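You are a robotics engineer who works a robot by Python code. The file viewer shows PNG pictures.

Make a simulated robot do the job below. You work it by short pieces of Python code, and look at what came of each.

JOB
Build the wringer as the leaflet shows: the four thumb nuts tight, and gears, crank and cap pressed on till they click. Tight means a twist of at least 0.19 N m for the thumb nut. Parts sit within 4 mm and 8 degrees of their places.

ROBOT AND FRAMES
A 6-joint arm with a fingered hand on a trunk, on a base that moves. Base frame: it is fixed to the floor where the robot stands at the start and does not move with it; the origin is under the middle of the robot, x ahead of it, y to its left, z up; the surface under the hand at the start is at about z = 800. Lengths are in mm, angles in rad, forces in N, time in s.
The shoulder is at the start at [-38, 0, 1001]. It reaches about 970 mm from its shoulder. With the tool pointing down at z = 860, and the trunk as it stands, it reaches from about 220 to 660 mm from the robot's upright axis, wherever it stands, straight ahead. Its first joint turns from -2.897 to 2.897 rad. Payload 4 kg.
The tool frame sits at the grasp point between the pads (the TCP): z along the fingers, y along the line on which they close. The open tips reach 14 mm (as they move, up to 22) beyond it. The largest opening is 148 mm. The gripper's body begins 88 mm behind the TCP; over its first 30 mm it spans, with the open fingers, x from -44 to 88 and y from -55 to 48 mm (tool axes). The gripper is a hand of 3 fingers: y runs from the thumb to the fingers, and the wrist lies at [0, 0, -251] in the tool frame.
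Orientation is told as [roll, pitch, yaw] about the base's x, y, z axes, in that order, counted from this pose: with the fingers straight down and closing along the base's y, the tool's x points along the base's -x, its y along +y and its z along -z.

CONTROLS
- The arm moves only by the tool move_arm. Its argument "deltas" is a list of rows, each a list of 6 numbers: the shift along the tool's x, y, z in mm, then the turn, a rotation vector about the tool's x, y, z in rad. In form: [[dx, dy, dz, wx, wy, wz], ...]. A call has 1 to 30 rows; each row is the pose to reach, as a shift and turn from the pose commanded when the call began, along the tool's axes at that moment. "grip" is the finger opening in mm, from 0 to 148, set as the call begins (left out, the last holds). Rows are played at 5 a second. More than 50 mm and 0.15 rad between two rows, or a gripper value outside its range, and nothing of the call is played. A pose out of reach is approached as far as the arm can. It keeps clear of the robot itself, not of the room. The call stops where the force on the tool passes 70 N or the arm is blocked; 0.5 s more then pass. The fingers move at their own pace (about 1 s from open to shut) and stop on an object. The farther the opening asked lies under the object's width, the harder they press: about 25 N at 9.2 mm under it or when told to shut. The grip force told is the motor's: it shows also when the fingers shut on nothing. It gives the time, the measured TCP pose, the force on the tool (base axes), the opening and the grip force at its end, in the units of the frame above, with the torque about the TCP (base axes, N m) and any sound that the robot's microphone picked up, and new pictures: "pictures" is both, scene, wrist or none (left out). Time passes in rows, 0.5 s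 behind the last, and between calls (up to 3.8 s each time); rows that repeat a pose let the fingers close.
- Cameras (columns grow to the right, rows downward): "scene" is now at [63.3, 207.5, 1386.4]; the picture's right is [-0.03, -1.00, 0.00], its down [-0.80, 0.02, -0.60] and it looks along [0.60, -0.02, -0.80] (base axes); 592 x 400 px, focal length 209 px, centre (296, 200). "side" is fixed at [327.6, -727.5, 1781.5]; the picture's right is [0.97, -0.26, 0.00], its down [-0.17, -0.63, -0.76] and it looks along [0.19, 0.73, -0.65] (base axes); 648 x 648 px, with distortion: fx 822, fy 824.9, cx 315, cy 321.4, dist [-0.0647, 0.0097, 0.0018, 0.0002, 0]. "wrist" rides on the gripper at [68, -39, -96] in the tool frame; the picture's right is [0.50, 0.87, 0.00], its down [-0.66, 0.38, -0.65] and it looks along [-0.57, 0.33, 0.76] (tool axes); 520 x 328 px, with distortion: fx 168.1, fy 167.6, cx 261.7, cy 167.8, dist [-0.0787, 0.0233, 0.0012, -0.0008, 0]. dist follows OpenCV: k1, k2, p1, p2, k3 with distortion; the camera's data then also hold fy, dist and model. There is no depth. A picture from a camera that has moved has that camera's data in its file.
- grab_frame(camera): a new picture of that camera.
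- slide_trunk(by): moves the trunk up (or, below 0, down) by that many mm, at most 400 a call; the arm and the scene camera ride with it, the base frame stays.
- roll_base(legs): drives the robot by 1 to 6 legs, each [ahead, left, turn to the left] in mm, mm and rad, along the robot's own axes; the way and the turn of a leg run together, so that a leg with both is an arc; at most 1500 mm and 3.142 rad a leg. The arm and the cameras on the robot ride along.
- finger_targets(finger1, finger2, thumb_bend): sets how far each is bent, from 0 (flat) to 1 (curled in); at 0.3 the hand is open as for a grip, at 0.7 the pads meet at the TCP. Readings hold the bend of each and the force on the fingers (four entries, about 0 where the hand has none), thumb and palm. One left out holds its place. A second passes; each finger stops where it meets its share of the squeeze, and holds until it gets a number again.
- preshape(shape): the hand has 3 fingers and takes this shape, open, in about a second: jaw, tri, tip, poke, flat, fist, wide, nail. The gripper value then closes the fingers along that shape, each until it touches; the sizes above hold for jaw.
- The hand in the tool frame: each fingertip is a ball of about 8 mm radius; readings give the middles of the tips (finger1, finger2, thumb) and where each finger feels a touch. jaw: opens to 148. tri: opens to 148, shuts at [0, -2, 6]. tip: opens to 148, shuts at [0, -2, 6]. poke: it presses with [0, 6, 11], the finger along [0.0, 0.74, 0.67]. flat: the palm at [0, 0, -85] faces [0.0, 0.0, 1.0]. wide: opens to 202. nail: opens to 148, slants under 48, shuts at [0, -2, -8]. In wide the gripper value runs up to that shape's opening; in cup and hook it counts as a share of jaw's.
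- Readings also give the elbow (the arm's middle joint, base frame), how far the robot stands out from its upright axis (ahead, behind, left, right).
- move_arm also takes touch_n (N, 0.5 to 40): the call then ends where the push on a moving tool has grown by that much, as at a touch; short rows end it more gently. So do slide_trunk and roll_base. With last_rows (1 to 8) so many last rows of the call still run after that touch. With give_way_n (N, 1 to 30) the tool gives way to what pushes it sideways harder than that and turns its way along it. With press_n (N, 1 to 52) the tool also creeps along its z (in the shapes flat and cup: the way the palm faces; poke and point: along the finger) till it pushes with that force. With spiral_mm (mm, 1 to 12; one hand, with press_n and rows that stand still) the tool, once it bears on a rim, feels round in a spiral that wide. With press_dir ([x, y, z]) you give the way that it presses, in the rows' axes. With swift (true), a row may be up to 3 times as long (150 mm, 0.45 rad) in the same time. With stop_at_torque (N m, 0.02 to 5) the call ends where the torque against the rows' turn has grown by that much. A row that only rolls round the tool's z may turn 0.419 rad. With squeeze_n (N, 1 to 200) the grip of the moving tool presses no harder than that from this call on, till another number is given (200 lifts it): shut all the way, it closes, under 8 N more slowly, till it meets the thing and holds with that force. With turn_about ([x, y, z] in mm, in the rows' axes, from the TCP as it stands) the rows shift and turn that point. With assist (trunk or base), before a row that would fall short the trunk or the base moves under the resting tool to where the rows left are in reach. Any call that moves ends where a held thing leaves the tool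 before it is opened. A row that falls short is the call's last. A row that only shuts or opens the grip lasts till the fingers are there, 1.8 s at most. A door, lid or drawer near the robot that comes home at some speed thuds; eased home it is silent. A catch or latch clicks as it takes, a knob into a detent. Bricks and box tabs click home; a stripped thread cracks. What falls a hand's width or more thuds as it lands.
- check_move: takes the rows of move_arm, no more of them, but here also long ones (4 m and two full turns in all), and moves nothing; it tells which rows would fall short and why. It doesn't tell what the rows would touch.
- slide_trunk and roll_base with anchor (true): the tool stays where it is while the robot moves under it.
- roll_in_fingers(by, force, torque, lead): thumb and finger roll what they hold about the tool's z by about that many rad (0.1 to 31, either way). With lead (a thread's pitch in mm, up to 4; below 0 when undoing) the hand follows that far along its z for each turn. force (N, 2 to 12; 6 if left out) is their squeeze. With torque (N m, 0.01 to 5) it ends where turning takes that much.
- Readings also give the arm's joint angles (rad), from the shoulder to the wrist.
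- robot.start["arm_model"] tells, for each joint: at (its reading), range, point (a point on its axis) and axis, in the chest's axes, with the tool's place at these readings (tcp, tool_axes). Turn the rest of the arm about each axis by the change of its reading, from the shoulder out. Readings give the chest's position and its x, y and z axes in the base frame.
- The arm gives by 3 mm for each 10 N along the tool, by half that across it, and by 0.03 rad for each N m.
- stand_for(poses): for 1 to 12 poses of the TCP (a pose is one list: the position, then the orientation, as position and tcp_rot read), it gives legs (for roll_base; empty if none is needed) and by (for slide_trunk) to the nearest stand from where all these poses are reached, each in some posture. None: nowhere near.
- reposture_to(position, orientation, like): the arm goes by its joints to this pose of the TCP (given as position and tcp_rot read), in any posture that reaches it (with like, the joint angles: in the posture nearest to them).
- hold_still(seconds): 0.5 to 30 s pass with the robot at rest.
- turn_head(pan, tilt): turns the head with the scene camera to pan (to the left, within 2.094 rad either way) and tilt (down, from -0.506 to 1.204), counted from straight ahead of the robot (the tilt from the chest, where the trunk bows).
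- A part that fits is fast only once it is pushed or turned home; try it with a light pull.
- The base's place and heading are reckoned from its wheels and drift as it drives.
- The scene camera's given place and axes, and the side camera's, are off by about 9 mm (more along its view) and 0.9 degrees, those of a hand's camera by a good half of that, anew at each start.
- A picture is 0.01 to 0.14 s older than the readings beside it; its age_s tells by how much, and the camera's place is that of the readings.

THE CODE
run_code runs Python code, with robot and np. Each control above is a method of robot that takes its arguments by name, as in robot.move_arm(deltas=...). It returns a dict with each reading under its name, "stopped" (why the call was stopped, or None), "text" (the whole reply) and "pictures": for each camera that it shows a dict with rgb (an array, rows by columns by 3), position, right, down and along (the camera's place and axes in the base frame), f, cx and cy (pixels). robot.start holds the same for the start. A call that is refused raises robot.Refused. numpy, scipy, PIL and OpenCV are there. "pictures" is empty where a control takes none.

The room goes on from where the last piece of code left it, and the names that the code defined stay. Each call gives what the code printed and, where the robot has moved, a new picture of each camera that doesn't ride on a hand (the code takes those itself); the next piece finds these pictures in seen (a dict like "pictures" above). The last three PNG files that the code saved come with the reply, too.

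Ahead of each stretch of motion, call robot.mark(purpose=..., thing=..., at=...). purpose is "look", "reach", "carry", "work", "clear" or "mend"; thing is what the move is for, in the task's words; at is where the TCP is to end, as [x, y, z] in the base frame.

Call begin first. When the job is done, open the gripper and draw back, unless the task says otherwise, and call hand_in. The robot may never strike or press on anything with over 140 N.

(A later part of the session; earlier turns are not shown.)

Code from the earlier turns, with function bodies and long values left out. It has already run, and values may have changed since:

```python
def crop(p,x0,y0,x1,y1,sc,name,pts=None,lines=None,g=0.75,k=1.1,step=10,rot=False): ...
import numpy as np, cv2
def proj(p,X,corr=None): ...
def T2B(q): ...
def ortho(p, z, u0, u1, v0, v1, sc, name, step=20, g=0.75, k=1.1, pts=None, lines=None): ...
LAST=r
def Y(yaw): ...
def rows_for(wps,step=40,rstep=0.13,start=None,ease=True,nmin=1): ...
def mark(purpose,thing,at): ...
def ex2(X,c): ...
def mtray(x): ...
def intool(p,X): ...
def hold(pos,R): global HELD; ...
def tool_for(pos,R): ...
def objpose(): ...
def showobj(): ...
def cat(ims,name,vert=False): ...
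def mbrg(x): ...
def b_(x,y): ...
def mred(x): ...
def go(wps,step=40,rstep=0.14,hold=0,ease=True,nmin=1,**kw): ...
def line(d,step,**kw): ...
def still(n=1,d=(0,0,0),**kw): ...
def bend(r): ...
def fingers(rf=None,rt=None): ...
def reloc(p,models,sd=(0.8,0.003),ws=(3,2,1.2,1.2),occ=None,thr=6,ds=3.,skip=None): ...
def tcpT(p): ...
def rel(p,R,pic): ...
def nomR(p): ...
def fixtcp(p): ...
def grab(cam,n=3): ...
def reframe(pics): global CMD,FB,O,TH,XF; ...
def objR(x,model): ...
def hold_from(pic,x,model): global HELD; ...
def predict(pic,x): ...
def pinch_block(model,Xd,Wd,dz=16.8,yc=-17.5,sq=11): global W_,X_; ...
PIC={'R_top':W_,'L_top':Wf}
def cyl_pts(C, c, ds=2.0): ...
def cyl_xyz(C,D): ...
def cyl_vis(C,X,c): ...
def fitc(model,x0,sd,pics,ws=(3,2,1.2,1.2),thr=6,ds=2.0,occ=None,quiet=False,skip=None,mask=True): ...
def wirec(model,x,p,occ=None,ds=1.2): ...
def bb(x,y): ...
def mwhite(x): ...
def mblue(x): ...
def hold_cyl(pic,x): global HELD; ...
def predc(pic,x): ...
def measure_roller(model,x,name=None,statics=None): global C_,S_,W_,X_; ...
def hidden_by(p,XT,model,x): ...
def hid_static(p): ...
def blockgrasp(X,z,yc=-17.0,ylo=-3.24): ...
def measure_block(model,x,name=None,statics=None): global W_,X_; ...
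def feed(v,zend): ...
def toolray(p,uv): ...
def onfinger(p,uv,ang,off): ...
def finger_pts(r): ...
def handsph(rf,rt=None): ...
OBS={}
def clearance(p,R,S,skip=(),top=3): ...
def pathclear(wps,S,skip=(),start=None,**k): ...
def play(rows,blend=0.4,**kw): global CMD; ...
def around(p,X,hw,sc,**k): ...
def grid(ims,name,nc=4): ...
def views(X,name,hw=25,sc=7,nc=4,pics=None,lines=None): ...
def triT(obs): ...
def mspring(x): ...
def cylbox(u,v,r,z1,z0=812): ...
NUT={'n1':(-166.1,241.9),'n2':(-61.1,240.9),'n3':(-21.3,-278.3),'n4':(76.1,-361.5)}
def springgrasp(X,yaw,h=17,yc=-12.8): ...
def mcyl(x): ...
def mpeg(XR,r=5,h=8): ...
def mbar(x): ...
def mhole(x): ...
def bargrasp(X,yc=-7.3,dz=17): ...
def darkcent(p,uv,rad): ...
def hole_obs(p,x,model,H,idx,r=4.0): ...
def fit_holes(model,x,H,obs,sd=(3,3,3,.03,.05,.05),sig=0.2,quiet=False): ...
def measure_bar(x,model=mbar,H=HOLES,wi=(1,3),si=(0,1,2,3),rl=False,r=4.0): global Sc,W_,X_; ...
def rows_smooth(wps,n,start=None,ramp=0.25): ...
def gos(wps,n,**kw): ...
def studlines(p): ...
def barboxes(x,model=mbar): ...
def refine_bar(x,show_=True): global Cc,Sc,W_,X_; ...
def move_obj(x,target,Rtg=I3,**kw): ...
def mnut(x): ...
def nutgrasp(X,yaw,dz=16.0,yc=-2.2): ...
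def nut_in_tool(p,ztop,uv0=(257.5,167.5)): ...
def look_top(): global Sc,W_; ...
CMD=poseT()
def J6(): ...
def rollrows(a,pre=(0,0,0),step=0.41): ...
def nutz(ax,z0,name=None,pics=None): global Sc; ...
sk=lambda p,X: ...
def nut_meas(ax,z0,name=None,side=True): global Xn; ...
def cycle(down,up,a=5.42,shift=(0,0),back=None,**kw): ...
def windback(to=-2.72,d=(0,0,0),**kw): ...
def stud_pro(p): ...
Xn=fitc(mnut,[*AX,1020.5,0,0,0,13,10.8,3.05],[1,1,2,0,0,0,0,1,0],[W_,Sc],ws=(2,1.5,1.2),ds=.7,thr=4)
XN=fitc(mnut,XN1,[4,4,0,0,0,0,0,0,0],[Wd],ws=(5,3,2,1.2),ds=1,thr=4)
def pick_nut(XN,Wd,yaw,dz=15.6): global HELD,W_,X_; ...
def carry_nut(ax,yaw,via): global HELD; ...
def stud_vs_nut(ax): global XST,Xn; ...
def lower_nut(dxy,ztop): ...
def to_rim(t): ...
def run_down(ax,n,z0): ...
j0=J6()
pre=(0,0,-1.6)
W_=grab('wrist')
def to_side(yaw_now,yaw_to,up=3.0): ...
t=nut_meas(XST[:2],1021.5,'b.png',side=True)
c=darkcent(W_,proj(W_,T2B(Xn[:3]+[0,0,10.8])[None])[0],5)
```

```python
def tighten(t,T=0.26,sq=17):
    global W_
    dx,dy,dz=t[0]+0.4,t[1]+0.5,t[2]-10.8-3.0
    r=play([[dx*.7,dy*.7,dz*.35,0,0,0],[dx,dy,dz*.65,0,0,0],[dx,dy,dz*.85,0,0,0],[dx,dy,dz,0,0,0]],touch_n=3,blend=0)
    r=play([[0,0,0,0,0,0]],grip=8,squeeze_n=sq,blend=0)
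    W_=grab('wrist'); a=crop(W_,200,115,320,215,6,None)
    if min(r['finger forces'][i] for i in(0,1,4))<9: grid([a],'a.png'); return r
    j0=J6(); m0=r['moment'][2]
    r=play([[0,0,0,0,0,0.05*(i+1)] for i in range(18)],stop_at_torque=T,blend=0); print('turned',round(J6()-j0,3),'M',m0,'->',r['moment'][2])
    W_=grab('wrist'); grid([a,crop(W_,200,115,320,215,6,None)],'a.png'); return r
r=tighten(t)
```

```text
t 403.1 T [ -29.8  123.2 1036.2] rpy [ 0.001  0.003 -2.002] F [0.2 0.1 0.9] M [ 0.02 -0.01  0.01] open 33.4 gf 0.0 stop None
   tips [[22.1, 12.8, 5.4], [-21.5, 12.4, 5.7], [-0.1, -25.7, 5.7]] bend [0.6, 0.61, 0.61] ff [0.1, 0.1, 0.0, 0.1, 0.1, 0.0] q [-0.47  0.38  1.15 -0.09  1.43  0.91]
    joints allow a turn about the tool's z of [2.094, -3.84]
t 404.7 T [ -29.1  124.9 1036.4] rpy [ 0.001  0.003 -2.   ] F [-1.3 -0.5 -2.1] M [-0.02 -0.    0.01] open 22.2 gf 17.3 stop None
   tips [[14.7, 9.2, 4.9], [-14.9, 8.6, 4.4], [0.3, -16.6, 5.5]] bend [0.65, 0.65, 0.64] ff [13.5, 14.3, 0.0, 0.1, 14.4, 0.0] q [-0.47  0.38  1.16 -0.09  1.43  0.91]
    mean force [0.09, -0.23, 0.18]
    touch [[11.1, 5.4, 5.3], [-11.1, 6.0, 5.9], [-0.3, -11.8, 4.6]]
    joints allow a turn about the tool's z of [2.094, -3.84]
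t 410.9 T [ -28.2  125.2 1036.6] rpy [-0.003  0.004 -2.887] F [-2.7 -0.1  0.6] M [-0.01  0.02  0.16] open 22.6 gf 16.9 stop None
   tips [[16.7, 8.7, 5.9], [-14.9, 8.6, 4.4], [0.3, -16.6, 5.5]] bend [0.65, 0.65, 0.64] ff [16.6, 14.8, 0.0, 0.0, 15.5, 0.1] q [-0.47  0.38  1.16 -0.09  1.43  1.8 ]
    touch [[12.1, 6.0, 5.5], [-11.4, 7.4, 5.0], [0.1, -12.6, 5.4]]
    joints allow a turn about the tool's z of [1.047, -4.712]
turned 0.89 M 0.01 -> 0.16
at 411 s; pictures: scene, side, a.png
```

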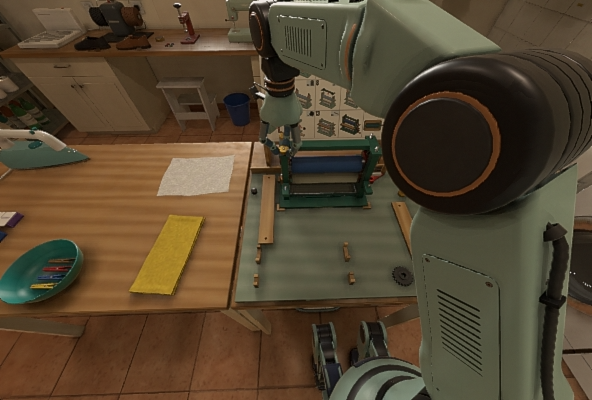

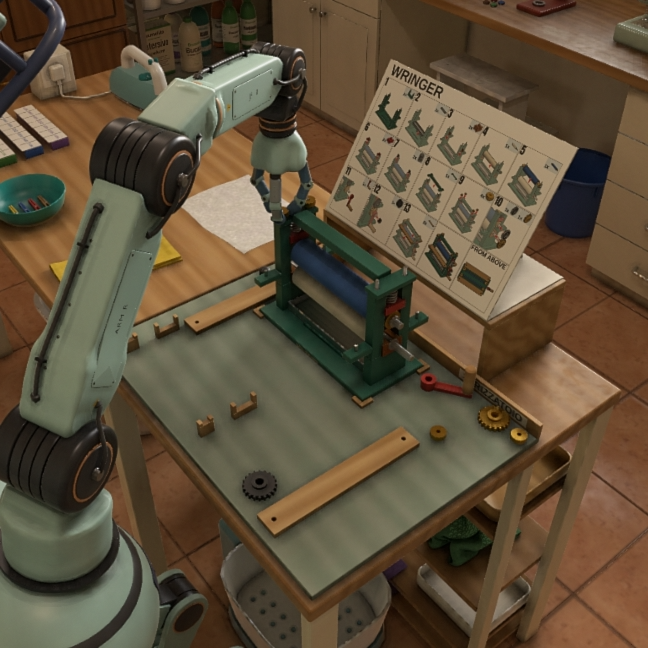

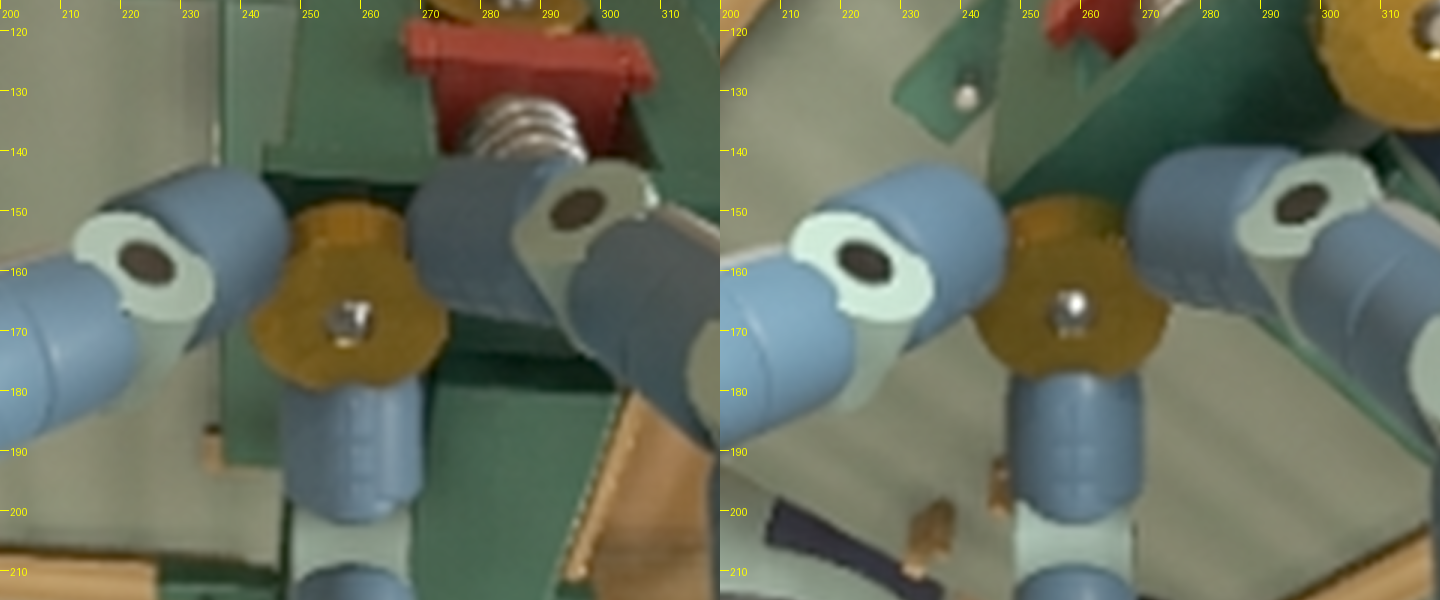

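```python
r=play([[0,0,0,0,0,0]]*3+rollrows(-0.95,(0,0,0),0.32),grip=33,blend=0)
t=nut_meas(XST[:2],1021.5,'b.png',side=True)
dx,dy,dz=t[0]+0.4,t[1]+0.5,np.clip(t[2]-10.8-2.2,-1,1.5); print(dx,dy,dz)
r=play([[dx,dy,dz,0,0,0]]*5,grip=8,squeeze_n=19,blend=0)
W_=grab('wrist'); ims=[crop(W_,200,115,320,215,4.5,None)]
j0=J6()
r=play([[0,0,0,0,0,0.05*(i+1)] for i in range(5)],stop_at_torque=0.26,blend=0); print('turned',round(J6()-j0,3),'M',r['moment'][2])
W_=grab('wrist'); ims.append(crop(W_,200,115,320,215,4.5,None)); grid(ims,'a.png')
```

```text
t 413.7 T [ -28.3  125.3 1036.5] rpy [ 0.001  0.007 -1.949] F [ 0.6 -0.   0.1] M [-0.01 -0.03  0.02] open 31.8 gf 0.1 stop None
   tips [[21.2, 12.1, 5.7], [-20.8, 11.4, 5.0], [0.4, -24.5, 5.9]] bend [0.61, 0.61, 0.62] ff [0.0, 0.1, 0.1, 0.1, 0.0, 0.0] q [-0.47  0.38  1.16 -0.09  1.43  0.86]
    joints allow a turn about the tool's z of [2.094, -3.84]
reloc n 867 rms 0.36 dTCP [-0.08 -1.17 -0.72] drot [-0.0019 -0.0006 -0.0002]
reloc n 1340 rms 0.33 dTCP [-0.15 -0.12  0.72] drot [-0.0018 -0.     -0.0003]
nut [ -28.57  125.74 1022.49] in tool [-0.31 -0.28 14.17]
0.09086295431507446 0.21768425780322054 1.1733601006515988
t 414.8 T [ -28.3  124.8 1034.9] rpy [ 0.001  0.004 -1.95 ] F [-0.6  0.1 -0.7] M [-0.17 -0.02 -0.09] open 23.2 gf 18.9 stop None
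   tips [[15.2, 9.0, 4.7], [-16.5, 9.1, 4.9], [0.0, -18.0, 4.9]] bend [0.66, 0.64, 0.64] ff [14.6, 15.3, 0.0, 0.0, 15.5, 0.0] q [-0.47  0.38  1.16 -0.09  1.42  0.86]
    mean force [-0.23, -0.29, 0.42]
    touch [[10.8, 6.1, 5.2], [-11.9, 10.4, 11.4], [-0.1, -12.9, 5.0]]
    joints allow a turn about the tool's z of [2.094, -3.84]
t 416.2 T [ -28.3  124.2 1034.8] rpy [-0.001  0.004 -2.196] F [-1.7 -1.9  1.3] M [ 0.01 -0.    0.12] open 22.4 gf 19.3 stop None
   tips [[14.6, 5.7, 4.5], [-13.0, 8.8, 3.7], [-0.3, -16.2, 3.8]] bend [0.67, 0.67, 0.64] ff [14.0, 16.1, 0.0, 0.0, 14.8, 0.0] q [-0.47  0.38  1.16 -0.09  1.43  1.11]
    touch [[12.0, 5.6, 3.8], [-10.3, 7.3, 4.1], [0.4, -12.5, 3.9]]
    joints allow a turn about the tool's z of [1.745, -4.014]
turned 0.244 M 0.12
at 416 s; pictures: scene, side, b.png, a.png
```

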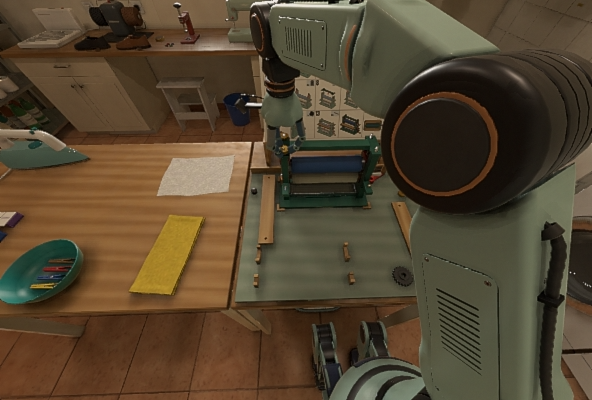

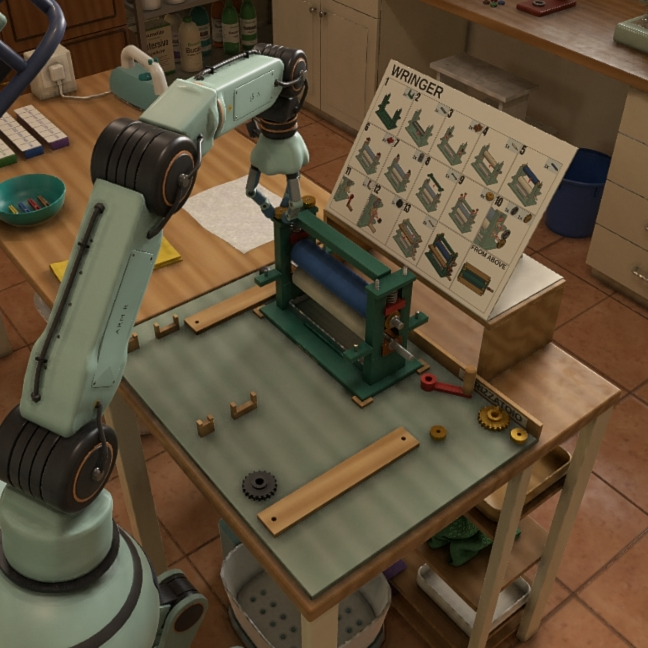

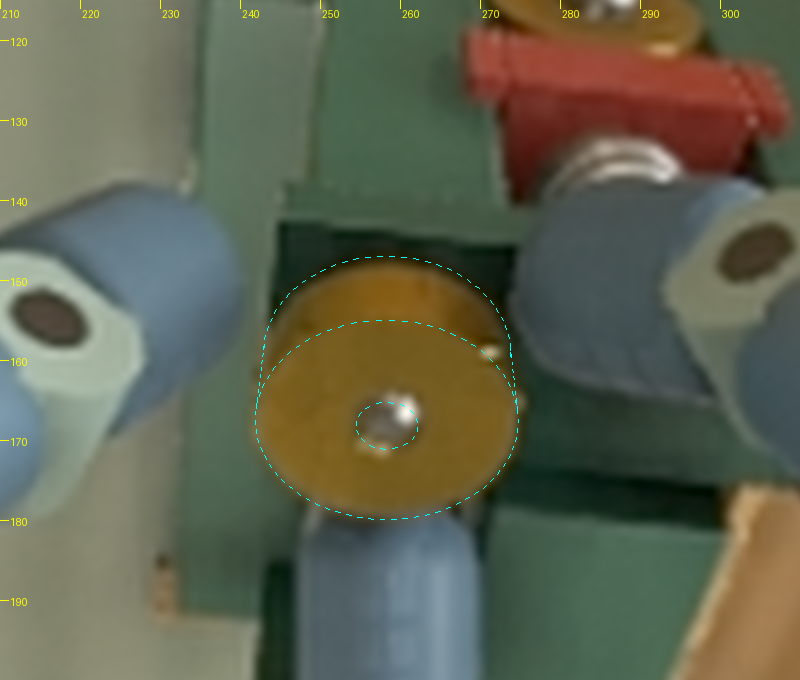

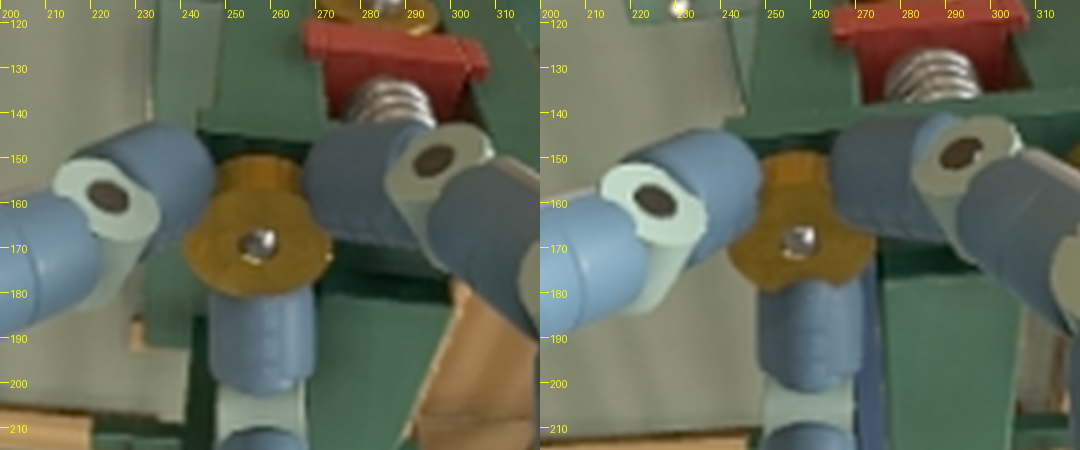

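```python
import inspect
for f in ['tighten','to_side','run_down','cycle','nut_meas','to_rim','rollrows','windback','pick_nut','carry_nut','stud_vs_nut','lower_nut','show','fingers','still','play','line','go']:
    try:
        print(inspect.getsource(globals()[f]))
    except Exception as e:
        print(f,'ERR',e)
print(LAST['text'])
w=grab('wrist')
from PIL import Image
Image.fromarray(w['rgb']).resize((1040,656),Image.LANCZOS).save('w.png')
```

```text
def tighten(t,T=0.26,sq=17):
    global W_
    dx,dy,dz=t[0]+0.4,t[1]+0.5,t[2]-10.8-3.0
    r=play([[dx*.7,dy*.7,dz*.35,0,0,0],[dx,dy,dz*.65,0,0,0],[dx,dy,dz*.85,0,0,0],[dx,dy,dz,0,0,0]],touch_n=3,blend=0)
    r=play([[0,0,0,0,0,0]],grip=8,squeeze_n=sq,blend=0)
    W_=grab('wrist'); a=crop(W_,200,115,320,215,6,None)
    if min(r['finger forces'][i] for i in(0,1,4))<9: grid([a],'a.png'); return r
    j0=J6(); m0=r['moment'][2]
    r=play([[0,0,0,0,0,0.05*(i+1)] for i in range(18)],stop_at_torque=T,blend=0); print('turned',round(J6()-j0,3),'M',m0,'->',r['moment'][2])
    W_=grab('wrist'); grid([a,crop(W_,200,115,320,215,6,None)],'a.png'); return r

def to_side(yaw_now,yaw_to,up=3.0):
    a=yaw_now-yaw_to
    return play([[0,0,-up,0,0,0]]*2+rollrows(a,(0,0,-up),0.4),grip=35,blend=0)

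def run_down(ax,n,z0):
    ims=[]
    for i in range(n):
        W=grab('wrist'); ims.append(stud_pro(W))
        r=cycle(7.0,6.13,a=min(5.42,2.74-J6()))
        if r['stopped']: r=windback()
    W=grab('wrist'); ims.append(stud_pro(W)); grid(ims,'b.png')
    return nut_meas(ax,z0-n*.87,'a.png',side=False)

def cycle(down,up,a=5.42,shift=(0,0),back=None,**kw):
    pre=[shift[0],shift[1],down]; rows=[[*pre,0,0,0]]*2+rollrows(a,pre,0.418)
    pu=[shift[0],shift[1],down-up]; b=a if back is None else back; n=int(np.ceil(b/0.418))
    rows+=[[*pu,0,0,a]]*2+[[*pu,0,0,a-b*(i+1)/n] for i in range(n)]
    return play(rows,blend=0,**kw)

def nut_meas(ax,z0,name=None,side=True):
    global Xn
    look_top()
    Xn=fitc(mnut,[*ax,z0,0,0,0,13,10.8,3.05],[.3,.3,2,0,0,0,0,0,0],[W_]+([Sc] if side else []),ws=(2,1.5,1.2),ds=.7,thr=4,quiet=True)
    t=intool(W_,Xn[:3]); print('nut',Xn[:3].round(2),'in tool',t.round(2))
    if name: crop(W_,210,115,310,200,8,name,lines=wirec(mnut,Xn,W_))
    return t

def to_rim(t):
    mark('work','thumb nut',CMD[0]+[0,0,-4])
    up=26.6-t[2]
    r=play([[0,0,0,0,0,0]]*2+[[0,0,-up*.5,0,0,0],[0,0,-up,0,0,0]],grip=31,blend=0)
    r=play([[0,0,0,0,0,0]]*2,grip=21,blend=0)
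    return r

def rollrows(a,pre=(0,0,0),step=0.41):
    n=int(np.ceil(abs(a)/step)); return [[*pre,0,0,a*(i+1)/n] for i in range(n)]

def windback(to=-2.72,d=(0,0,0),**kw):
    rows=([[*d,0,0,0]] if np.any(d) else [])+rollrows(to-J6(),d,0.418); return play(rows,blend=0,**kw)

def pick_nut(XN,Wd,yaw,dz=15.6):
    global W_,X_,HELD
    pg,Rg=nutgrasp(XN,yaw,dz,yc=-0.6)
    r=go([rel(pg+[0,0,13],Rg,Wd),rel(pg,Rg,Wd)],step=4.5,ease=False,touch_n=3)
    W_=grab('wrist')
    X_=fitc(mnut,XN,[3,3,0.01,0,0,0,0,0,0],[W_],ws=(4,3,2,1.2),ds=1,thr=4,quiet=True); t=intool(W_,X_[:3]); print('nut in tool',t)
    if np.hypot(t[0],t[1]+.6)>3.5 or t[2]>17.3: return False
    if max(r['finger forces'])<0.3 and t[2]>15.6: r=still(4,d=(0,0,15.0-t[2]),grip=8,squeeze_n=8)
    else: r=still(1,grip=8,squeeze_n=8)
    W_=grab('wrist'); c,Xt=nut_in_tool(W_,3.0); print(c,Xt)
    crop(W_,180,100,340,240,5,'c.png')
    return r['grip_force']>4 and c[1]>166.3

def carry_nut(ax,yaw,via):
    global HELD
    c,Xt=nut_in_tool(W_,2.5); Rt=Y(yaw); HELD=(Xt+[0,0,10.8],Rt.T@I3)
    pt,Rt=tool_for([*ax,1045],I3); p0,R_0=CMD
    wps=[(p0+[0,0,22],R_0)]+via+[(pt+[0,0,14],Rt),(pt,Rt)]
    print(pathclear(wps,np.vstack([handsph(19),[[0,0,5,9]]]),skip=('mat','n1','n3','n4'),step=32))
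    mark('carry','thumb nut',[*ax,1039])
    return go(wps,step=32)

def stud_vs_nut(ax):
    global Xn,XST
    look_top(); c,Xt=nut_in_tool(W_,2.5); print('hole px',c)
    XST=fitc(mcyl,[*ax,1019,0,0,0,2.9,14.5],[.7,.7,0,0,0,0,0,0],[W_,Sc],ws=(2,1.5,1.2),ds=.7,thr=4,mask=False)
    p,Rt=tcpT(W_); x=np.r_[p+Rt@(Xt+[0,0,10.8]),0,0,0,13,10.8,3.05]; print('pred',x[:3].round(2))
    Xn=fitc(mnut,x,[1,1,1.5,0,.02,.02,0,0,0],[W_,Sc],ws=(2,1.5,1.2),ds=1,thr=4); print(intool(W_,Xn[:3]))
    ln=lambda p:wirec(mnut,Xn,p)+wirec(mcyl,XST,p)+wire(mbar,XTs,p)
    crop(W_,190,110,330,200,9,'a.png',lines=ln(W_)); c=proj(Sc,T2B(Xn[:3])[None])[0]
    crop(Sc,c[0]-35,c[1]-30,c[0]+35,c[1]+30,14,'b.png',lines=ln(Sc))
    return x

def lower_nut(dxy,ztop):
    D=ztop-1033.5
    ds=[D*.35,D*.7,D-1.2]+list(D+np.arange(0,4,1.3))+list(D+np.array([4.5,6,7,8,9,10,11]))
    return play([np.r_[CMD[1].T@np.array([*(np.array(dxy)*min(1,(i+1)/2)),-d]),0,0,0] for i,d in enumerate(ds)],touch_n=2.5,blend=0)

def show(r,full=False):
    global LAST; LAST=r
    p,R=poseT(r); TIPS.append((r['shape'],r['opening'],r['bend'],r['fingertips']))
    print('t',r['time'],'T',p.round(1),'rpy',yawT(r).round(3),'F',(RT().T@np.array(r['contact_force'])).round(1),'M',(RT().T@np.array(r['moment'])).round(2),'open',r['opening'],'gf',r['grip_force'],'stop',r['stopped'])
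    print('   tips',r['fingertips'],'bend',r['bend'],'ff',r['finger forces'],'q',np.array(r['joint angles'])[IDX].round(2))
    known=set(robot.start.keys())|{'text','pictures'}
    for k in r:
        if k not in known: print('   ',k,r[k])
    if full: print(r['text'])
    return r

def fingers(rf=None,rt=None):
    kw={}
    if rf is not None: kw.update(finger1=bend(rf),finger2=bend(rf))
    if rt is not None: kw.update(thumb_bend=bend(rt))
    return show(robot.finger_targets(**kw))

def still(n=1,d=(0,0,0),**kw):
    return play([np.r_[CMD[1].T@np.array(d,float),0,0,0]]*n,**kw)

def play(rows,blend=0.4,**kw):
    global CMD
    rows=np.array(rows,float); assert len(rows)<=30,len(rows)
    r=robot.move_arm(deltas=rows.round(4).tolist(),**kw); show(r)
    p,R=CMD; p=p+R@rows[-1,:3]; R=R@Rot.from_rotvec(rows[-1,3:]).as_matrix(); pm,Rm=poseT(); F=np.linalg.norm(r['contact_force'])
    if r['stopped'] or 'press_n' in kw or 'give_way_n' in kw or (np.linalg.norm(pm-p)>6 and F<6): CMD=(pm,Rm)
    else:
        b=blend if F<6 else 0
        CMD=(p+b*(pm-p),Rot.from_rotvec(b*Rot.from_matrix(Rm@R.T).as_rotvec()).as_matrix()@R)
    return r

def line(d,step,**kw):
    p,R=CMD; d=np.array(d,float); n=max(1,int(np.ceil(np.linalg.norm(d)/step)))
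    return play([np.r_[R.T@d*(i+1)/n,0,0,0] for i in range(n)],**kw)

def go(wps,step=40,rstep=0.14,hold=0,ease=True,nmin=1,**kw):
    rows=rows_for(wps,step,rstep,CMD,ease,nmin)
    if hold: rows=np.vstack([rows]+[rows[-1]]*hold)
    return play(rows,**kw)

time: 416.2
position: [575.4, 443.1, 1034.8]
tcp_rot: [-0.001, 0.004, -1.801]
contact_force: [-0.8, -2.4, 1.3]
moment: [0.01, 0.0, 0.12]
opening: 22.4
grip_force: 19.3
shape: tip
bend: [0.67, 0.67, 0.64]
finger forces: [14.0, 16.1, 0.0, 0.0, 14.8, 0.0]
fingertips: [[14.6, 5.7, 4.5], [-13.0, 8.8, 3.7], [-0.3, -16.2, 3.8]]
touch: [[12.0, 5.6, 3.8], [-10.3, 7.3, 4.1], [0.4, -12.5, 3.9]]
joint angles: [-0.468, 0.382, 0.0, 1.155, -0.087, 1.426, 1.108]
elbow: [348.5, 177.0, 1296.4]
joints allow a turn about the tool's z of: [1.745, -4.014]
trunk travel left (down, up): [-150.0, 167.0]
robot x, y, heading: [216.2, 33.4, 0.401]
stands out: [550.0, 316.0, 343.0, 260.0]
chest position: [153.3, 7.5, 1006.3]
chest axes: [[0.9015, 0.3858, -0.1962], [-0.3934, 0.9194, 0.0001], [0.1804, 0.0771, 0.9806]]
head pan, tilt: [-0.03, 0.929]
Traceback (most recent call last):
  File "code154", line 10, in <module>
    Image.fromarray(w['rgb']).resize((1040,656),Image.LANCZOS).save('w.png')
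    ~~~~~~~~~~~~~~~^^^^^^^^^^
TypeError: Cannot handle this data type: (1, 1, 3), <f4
at 416 s; pictures: none, as the robot has not moved
```

```python
w=grab('wrist')
a=crop(w,190,105,330,225,7,'a.png')
crop(w,0,0,520,328,2,'b.png')
```

```text
at 416 s; pictures: a.png, b.png
```

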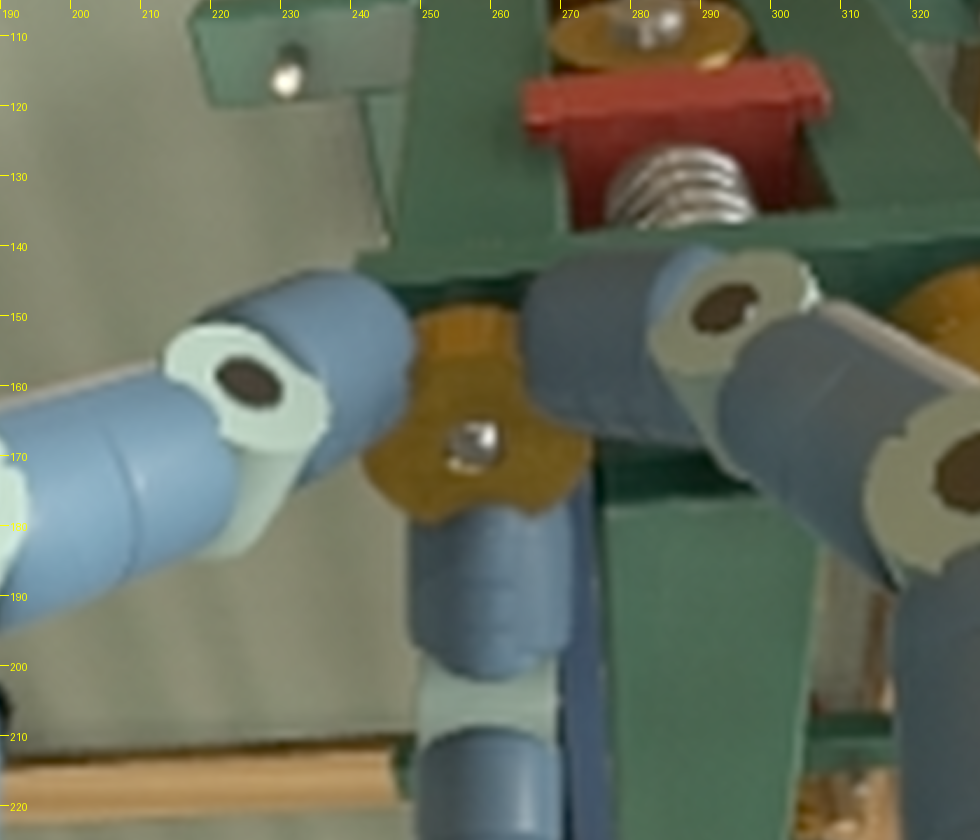

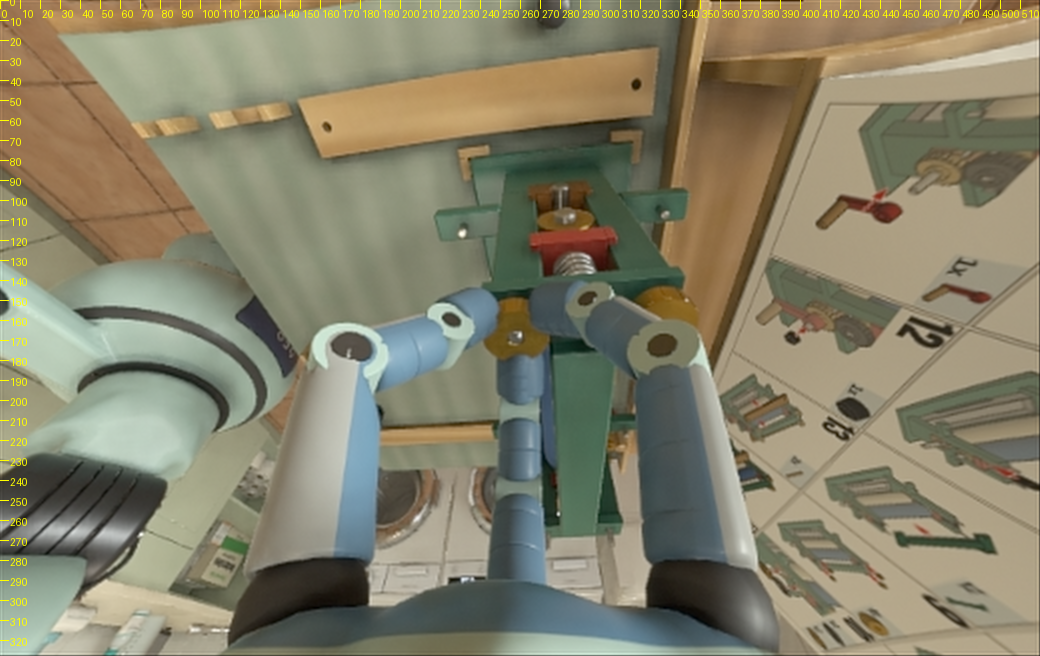

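```python
mark('work','thumb nut',CMD[0]+[0,0,-1.2])
j0=J6()
r=play([[0,0,min(1.2,0.4*(i+1)),0,0,0.05*(i+1)] for i in range(12)],grip=6,squeeze_n=25,stop_at_torque=0.16,blend=0)
print('turned',J6()-j0,r['moment'],r.get('sound'))
W_=grab('wrist'); a=crop(W_,190,105,330,225,7,'a.png')
print(r['text'][:600])
```

```text
t 418.5 T [ -27.7  126.6 1033.5] rpy [ 0.     0.007 -2.488] F [ 4.4  0.4 -0.1] M [-0.02  0.01  0.23] open 21.3 gf 25.1 stop stopped in row 7: the torque grew by the amount asked; the commanded pose is now the measured one
   tips [[10.8, 5.0, 3.0], [-13.0, 8.8, 3.7], [0.0, -14.3, 4.4]] bend [0.69, 0.67, 0.65] ff [18.3, 26.0, 0.0, 0.0, 19.5, 0.1] q [-0.47  0.38  1.16 -0.09  1.42  1.4 ]
    touch [[9.0, 3.9, 3.2], [-12.1, 7.9, 3.2], [-0.4, -12.7, 3.8]]
    joints allow a turn about the tool's z of [1.571, -4.363]
    stopped in row 7 the torque grew by the amount asked; the commanded pose is now the measured one
turned 0.2929999999999999 [-0.02, 0.0, 0.23] None
time: 418.5
position: [575.1, 445.5, 1033.5]
tcp_rot: [0.0, 0.007, -2.093]
contact_force: [3.9, 2.1, -0.1]
moment: [-0.02, 0.0, 0.23]
opening: 21.3
grip_force: 25.1
shape: tip
bend: [0.69, 0.67, 0.65]
finger forces: [18.3, 26.0, 0.0, 0.0, 19.5, 0.1]
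fingertips: [[10.8, 5.0, 3.0], [-13.0, 8.8, 3.7], [0.0, -14.3, 4.4]]
touch: [[9.0, 3.9, 3.2], [-12.1, 7.9, 3.2], [-0.4, -12.7, 3.8]]
joint angles: [-0.469, 0.382, 0.0, 1.155, -0.089, 1.421, 1.401]
elbow: [348.5, 177.0, 1296.4]
joints allow a turn about the tool's z of: [1.571, -4.363]
trunk travel left (down, up): [-150.0, 167.0]
robot x, y, headin
at 419 s; pictures: scene, side, a.png
```

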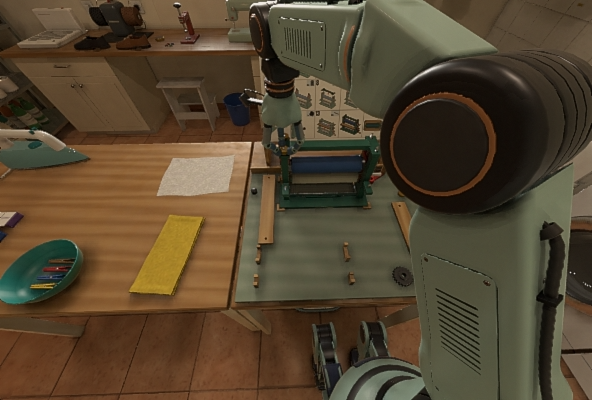

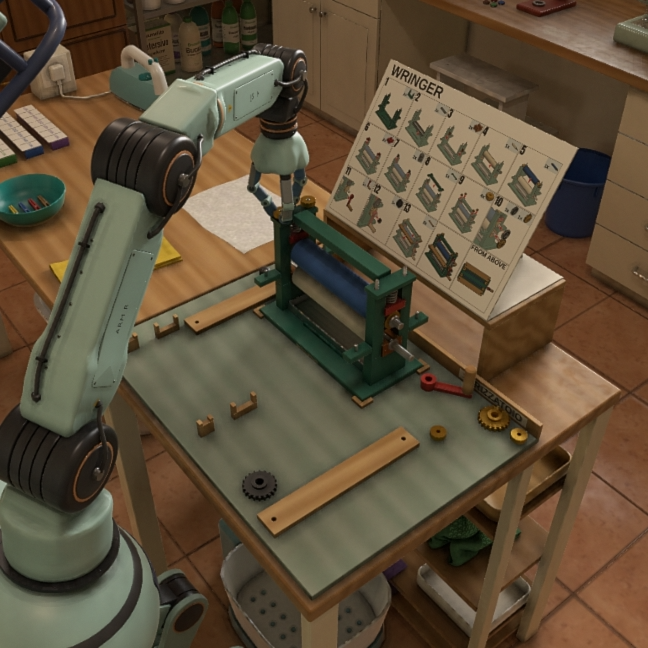

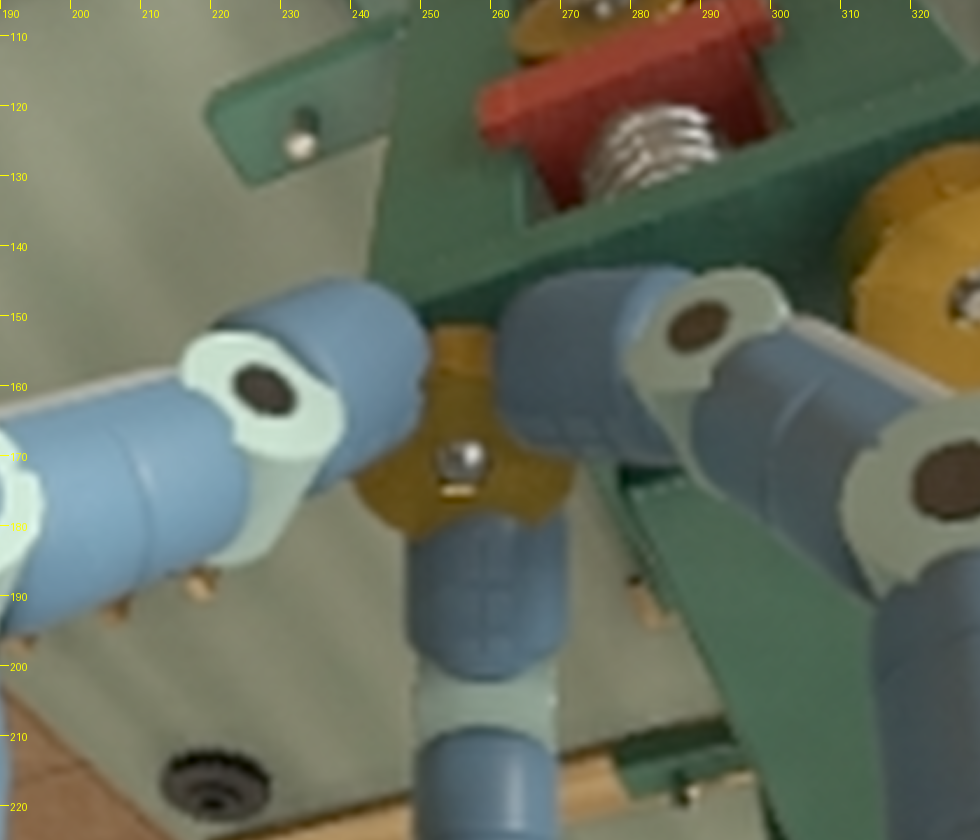

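```python
ms=[]
for i in range(8):
    g=robot.grab_frame(camera='wrist')
    ms.append((g.get('time'),g.get('moment'),g.get('contact_force')))
for m in ms: print(m)
print(NUT)
print({k:v for k,v in OBS.items()}.keys())
```

```text
(None, None, None)
(None, None, None)
(None, None, None)
(None, None, None)
(None, None, None)
(None, None, None)
(None, None, None)
(None, None, None)
{'n1': (-166.1, 241.9), 'n2': (-61.1, 240.9), 'n3': (-21.3, -278.3), 'n4': (76.1, -361.5)}
dict_keys(['frame0', 'frame1', 'frame2', 'frame3', 'frame4', 'frame5', 'frame6', 'frame7', 'frame8', 'frame9', 'frame10', 'frame11', 'frame12', 'stud-1-1', 'peg-1-1', 'stud1-1', 'peg1-1', 'stud-11', 'peg-11', 'stud11', 'peg11', 'mat', 'wall', 'rollers', 'boardL', 'boardR', 'n1', 'n3', 'n4', 'cap', 'shaftL', 'shaftU', 'crank', 'handle', 'cradle1', 'cradle2', 'cradle3', 'cradle4', 'top0', 'top1', 'top2', 'nutFL'])
at 419 s; pictures: none, as the robot has not moved
```

```python
print(OBS['nutFL'],OBS['wall'],OBS['n3'],OBS['n4'])
S=handsph(29)
for yaw in np.arange(-2.4,1.3,0.2):
    pg,Rg=nutgrasp([*NUT['n3'],812],yaw,15.6,-0.6)
    print(round(yaw,2),clearance(pg,Rg,S,('mat','n3'),3))
```

```text
[  16.7  112.6 1019.    41.9  137.8 1034. ] [  95 -400  790  107  270  840] [ -33.9 -290.9  812.    -8.7 -265.7  824. ] [  63.5 -374.1  812.    88.7 -348.9  824. ]
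-2.4 [(5.7, 'crank', [34.0, 20.0, -8.0]), (6.7, 'boardR', [0.0, -33.0, 0.0]), (13.1, 'shaftL', [69.0, -39.0, -102.0])]
-2.2 [(3.0, 'boardR', [0.0, -33.0, 0.0]), (5.1, 'crank', [34.0, 20.0, -8.0]), (11.7, 'shaftL', [69.0, -39.0, -102.0])]
-2.0 [(0.4, 'boardR', [0.0, -31.0, 3.0]), (8.4, 'crank', [34.0, 20.0, -8.0]), (17.9, 'shaftL', [69.0, -39.0, -102.0])]
-1.8 [(-1.3, 'boardR', [0.0, -31.0, 3.0]), (12.9, 'crank', [36.0, 21.0, -11.0]), (29.6, 'shaftL', [69.0, -39.0, -102.0])]
-1.6 [(-1.7, 'boardR', [0.0, -31.0, 3.0]), (18.9, 'crank', [36.0, 21.0, -11.0]), (39.4, 'shaftL', [47.0, 27.0, -49.0])]
-1.4 [(1.7, 'boardR', [0.0, -31.0, 3.0]), (26.0, 'crank', [36.0, 21.0, -11.0]), (34.8, 'shaftL', [47.0, 27.0, -49.0])]
-1.2 [(7.2, 'boardR', [0.0, -29.0, 6.0]), (32.6, 'shaftL', [47.0, 27.0, -49.0]), (33.5, 'crank', [33.0, 19.0, -5.0])]
-1.0 [(12.8, 'boardR', [0.0, -29.0, 6.0]), (27.4, 'crank', [-31.0, 18.0, -3.0]), (34.9, 'shaftL', [47.0, 27.0, -49.0])]
-0.8 [(18.4, 'boardR', [0.0, -29.0, 6.0]), (20.3, 'crank', [-33.0, 19.0, -5.0]), (32.4, 'handle', [-49.0, 29.0, -40.0])]
-0.6 [(13.2, 'crank', [-34.0, 20.0, -8.0]), (14.1, 'boardR', [29.0, 17.0, 0.0]), (23.5, 'handle', [-49.0, 29.0, -40.0])]
-0.4 [(7.1, 'crank', [-34.0, 20.0, -8.0]), (8.7, 'boardR', [29.0, 17.0, 0.0]), (18.7, 'handle', [-49.0, 29.0, -40.0])]
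-0.2 [(4.3, 'boardR', [29.0, 17.0, 0.0]), (4.6, 'crank', [-34.0, 20.0, -8.0]), (20.0, 'handle', [-49.0, 29.0, -40.0])]
0.0 [(1.1, 'boardR', [27.0, 16.0, 3.0]), (7.1, 'crank', [-34.0, 20.0, -8.0]), (24.8, 'handle', [-49.0, 29.0, -40.0])]
0.2 [(-1.2, 'boardR', [27.0, 16.0, 3.0]), (11.2, 'crank', [-36.0, 21.0, -11.0]), (31.6, 'handle', [-49.0, 29.0, -40.0])]
0.4 [(-2.3, 'boardR', [27.0, 16.0, 3.0]), (16.7, 'crank', [-36.0, 21.0, -11.0]), (40.4, 'handle', [-49.0, 29.0, -40.0])]
0.6 [(-1.2, 'boardR', [27.0, 16.0, 3.0]), (23.4, 'crank', [-36.0, 21.0, -11.0]), (36.3, 'shaftL', [-47.0, 27.0, -49.0])]
0.8 [(3.8, 'boardR', [27.0, 16.0, 3.0]), (30.9, 'crank', [-34.0, 20.0, -8.0]), (33.0, 'shaftL', [-47.0, 27.0, -49.0])]
1.0 [(9.5, 'boardR', [25.0, 14.0, 6.0]), (31.2, 'crank', [0.0, -33.0, 0.0]), (33.5, 'shaftL', [-47.0, 27.0, -49.0])]
1.2 [(15.3, 'boardR', [25.0, 14.0, 6.0]), (24.3, 'crank', [0.0, -35.0, -3.0]), (38.2, 'handle', [0.0, -57.0, -40.0])]
at 419 s; pictures: none, as the robot has not moved
```

```python
OBS['nutNL']=cylbox(-28.3,125.4,14,1034,1019)
p0,R_0=CMD
pg,Rg=nutgrasp([*NUT['n3'],812],-0.9,15.6,-0.6)
wps=[(p0+[0,0,28],R_0),([-30,60,1075],Y(-2.2)),([-30,-160,1065],Y(-1.45)),([-25,-262,1000],Y(-1.05)),(pg+[0,0,75],Rg),(pg+[0,0,30],Rg)]
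print(pathclear(wps,handsph(27),skip=('nutNL','stud-11','top0','top1','top2'),step=42))
rows=rows_for(wps,step=42,start=CMD); print(len(rows))
mark('clear','thumb nut',p0+[0,0,28])
r=still(1,grip=38,blend=0)
mark('reach','thumb nut',pg)
r=go(wps,step=42)
W_=grab('wrist'); Sc=grab('side'); PIC['n3_hover']=W_
crop(W_,0,0,520,328,2,'a.png')
```

```text
(17, [(16.1, 'nutFL', [-28.0, 127.0, 1057.0]), (18.8, 'stud-1-1', [-30.0, -146.0, 1066.0]), (20.5, 'n3', [-21.0, -278.0, 858.0])], (20.5, 'n3', [-21.0, -278.0, 858.0]))
17
t 419.8 T [ -28.   126.9 1035.3] rpy [ 0.001  0.006 -2.494] F [-0.5  0.3  1.7] M [ 0.05 -0.01 -0.01] open 39.0 gf 0.0 stop None
   tips [[21.9, 12.2, 4.9], [-24.1, 13.2, 6.3], [0.1, -26.8, 6.0]] bend [0.61, 0.6, 0.59] ff [1.7, 0.1, 0.0, 0.0, 0.0, 0.1] q [-0.47  0.38  1.16 -0.09  1.42  1.41]
    mean force [0.99, 0.96, 0.74]
    touch [[20.2, 13.5, 13.7], None, None]
    joints allow a turn about the tool's z of [1.571, -4.363]
t 423.5 T [ -24.3 -280.2  857.8] rpy [ 0.002  0.    -0.912] F [ 0.7  0.  -0.5] M [0.   0.01 0.  ] open 38.8 gf 0.1 stop None
   tips [[24.1, 12.8, 5.7], [-24.1, 13.2, 6.3], [0.1, -26.8, 6.0]] bend [0.6, 0.6, 0.59] ff [0.0, 0.0, 0.1, 0.0, 0.0, 0.1] q [ 0.33  0.45  1.55  0.08  0.96 -1.02]
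    joints allow a turn about the tool's z of [4.014, -1.92]
at 423 s; pictures: scene, side, a.png
```

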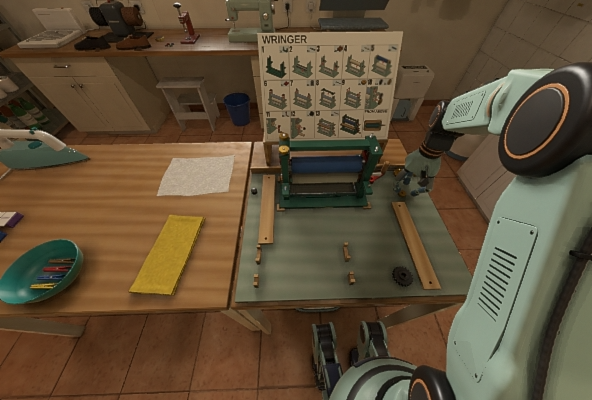

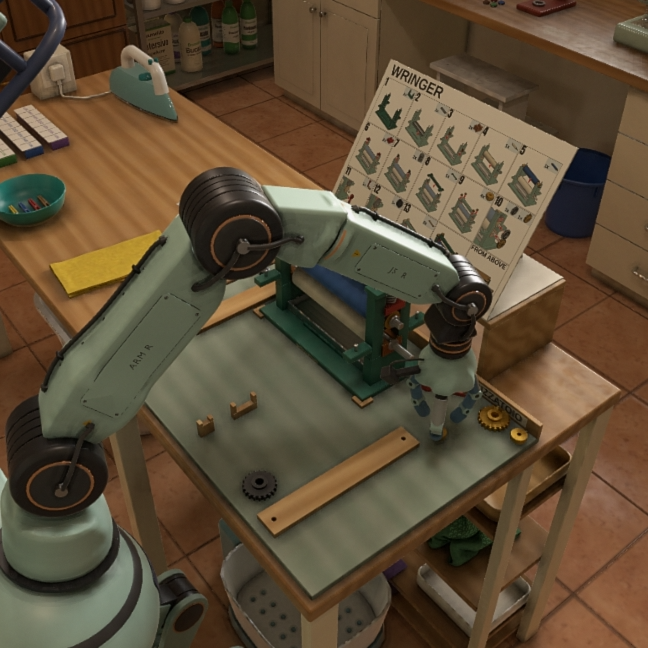

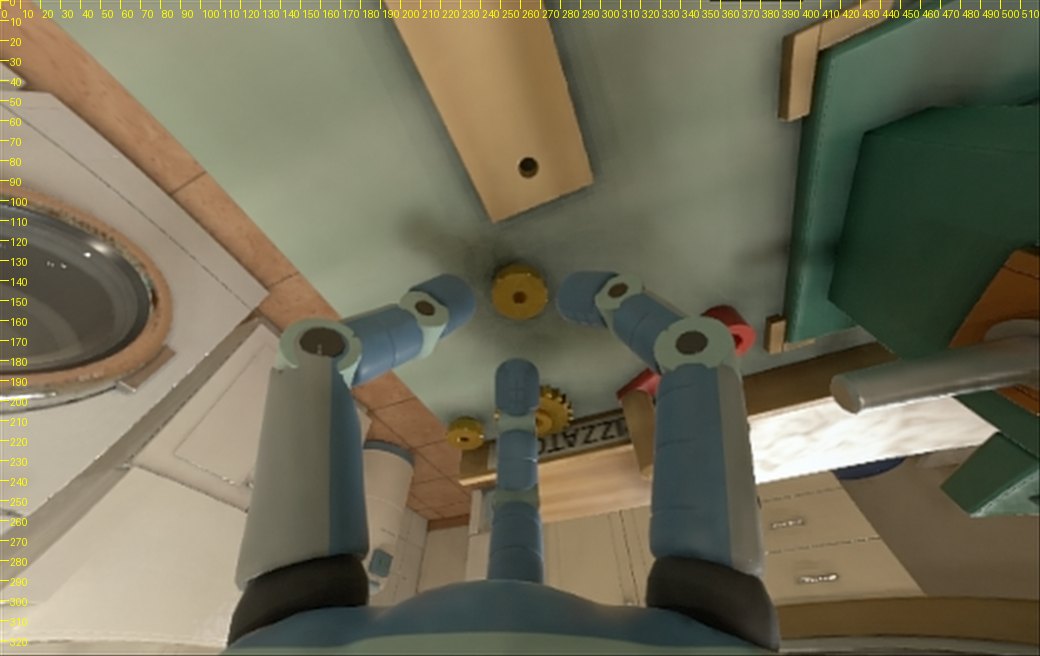

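```python
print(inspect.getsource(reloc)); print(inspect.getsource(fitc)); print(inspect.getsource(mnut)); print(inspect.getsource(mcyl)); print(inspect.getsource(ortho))
XN=fitc(mnut,[*NUT['n3'],812,0,0,0,13,10.8,3.05],[4,4,0.01,0,0,0,0,0,0],[W_],ws=(5,3,2,1.2),ds=1,thr=4)
print(intool(W_,XN[:3]))
a=crop(W_,200,110,320,250,7,'a.png',lines=wirec(mnut,XN,W_))
crop(Sc,400,350,560,470,6,'b.png')
```

```text
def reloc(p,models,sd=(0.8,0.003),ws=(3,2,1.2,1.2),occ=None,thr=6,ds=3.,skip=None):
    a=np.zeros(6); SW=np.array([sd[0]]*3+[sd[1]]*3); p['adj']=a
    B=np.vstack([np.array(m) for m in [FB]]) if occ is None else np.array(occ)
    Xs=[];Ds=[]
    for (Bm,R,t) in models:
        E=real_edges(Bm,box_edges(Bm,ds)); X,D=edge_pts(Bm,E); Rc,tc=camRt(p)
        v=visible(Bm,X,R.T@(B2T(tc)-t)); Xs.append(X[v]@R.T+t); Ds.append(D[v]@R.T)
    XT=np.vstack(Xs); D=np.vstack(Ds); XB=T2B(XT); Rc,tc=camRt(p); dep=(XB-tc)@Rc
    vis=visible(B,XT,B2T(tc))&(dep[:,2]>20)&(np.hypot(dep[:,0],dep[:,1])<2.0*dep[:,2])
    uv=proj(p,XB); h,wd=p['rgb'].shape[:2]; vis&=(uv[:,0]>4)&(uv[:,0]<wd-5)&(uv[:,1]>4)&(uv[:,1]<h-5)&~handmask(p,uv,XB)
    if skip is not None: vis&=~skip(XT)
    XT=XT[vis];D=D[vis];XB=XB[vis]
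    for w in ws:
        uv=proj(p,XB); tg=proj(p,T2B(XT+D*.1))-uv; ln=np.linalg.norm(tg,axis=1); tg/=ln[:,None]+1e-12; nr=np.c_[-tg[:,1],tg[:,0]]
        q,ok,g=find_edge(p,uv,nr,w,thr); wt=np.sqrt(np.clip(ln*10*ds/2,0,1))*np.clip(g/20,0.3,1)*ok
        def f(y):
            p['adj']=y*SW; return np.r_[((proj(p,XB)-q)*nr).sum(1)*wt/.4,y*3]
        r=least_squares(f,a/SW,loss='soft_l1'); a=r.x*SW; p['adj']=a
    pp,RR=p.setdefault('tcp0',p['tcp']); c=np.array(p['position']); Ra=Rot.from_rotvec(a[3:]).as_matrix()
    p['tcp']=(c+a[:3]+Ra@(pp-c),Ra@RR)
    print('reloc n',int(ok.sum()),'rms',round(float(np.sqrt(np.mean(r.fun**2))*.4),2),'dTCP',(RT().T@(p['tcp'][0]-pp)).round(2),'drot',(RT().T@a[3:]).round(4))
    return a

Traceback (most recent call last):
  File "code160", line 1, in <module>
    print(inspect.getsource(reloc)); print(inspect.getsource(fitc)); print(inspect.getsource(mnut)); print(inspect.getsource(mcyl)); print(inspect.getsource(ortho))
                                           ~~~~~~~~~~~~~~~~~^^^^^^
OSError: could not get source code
at 423 s; pictures: none, as the robot has not moved
```

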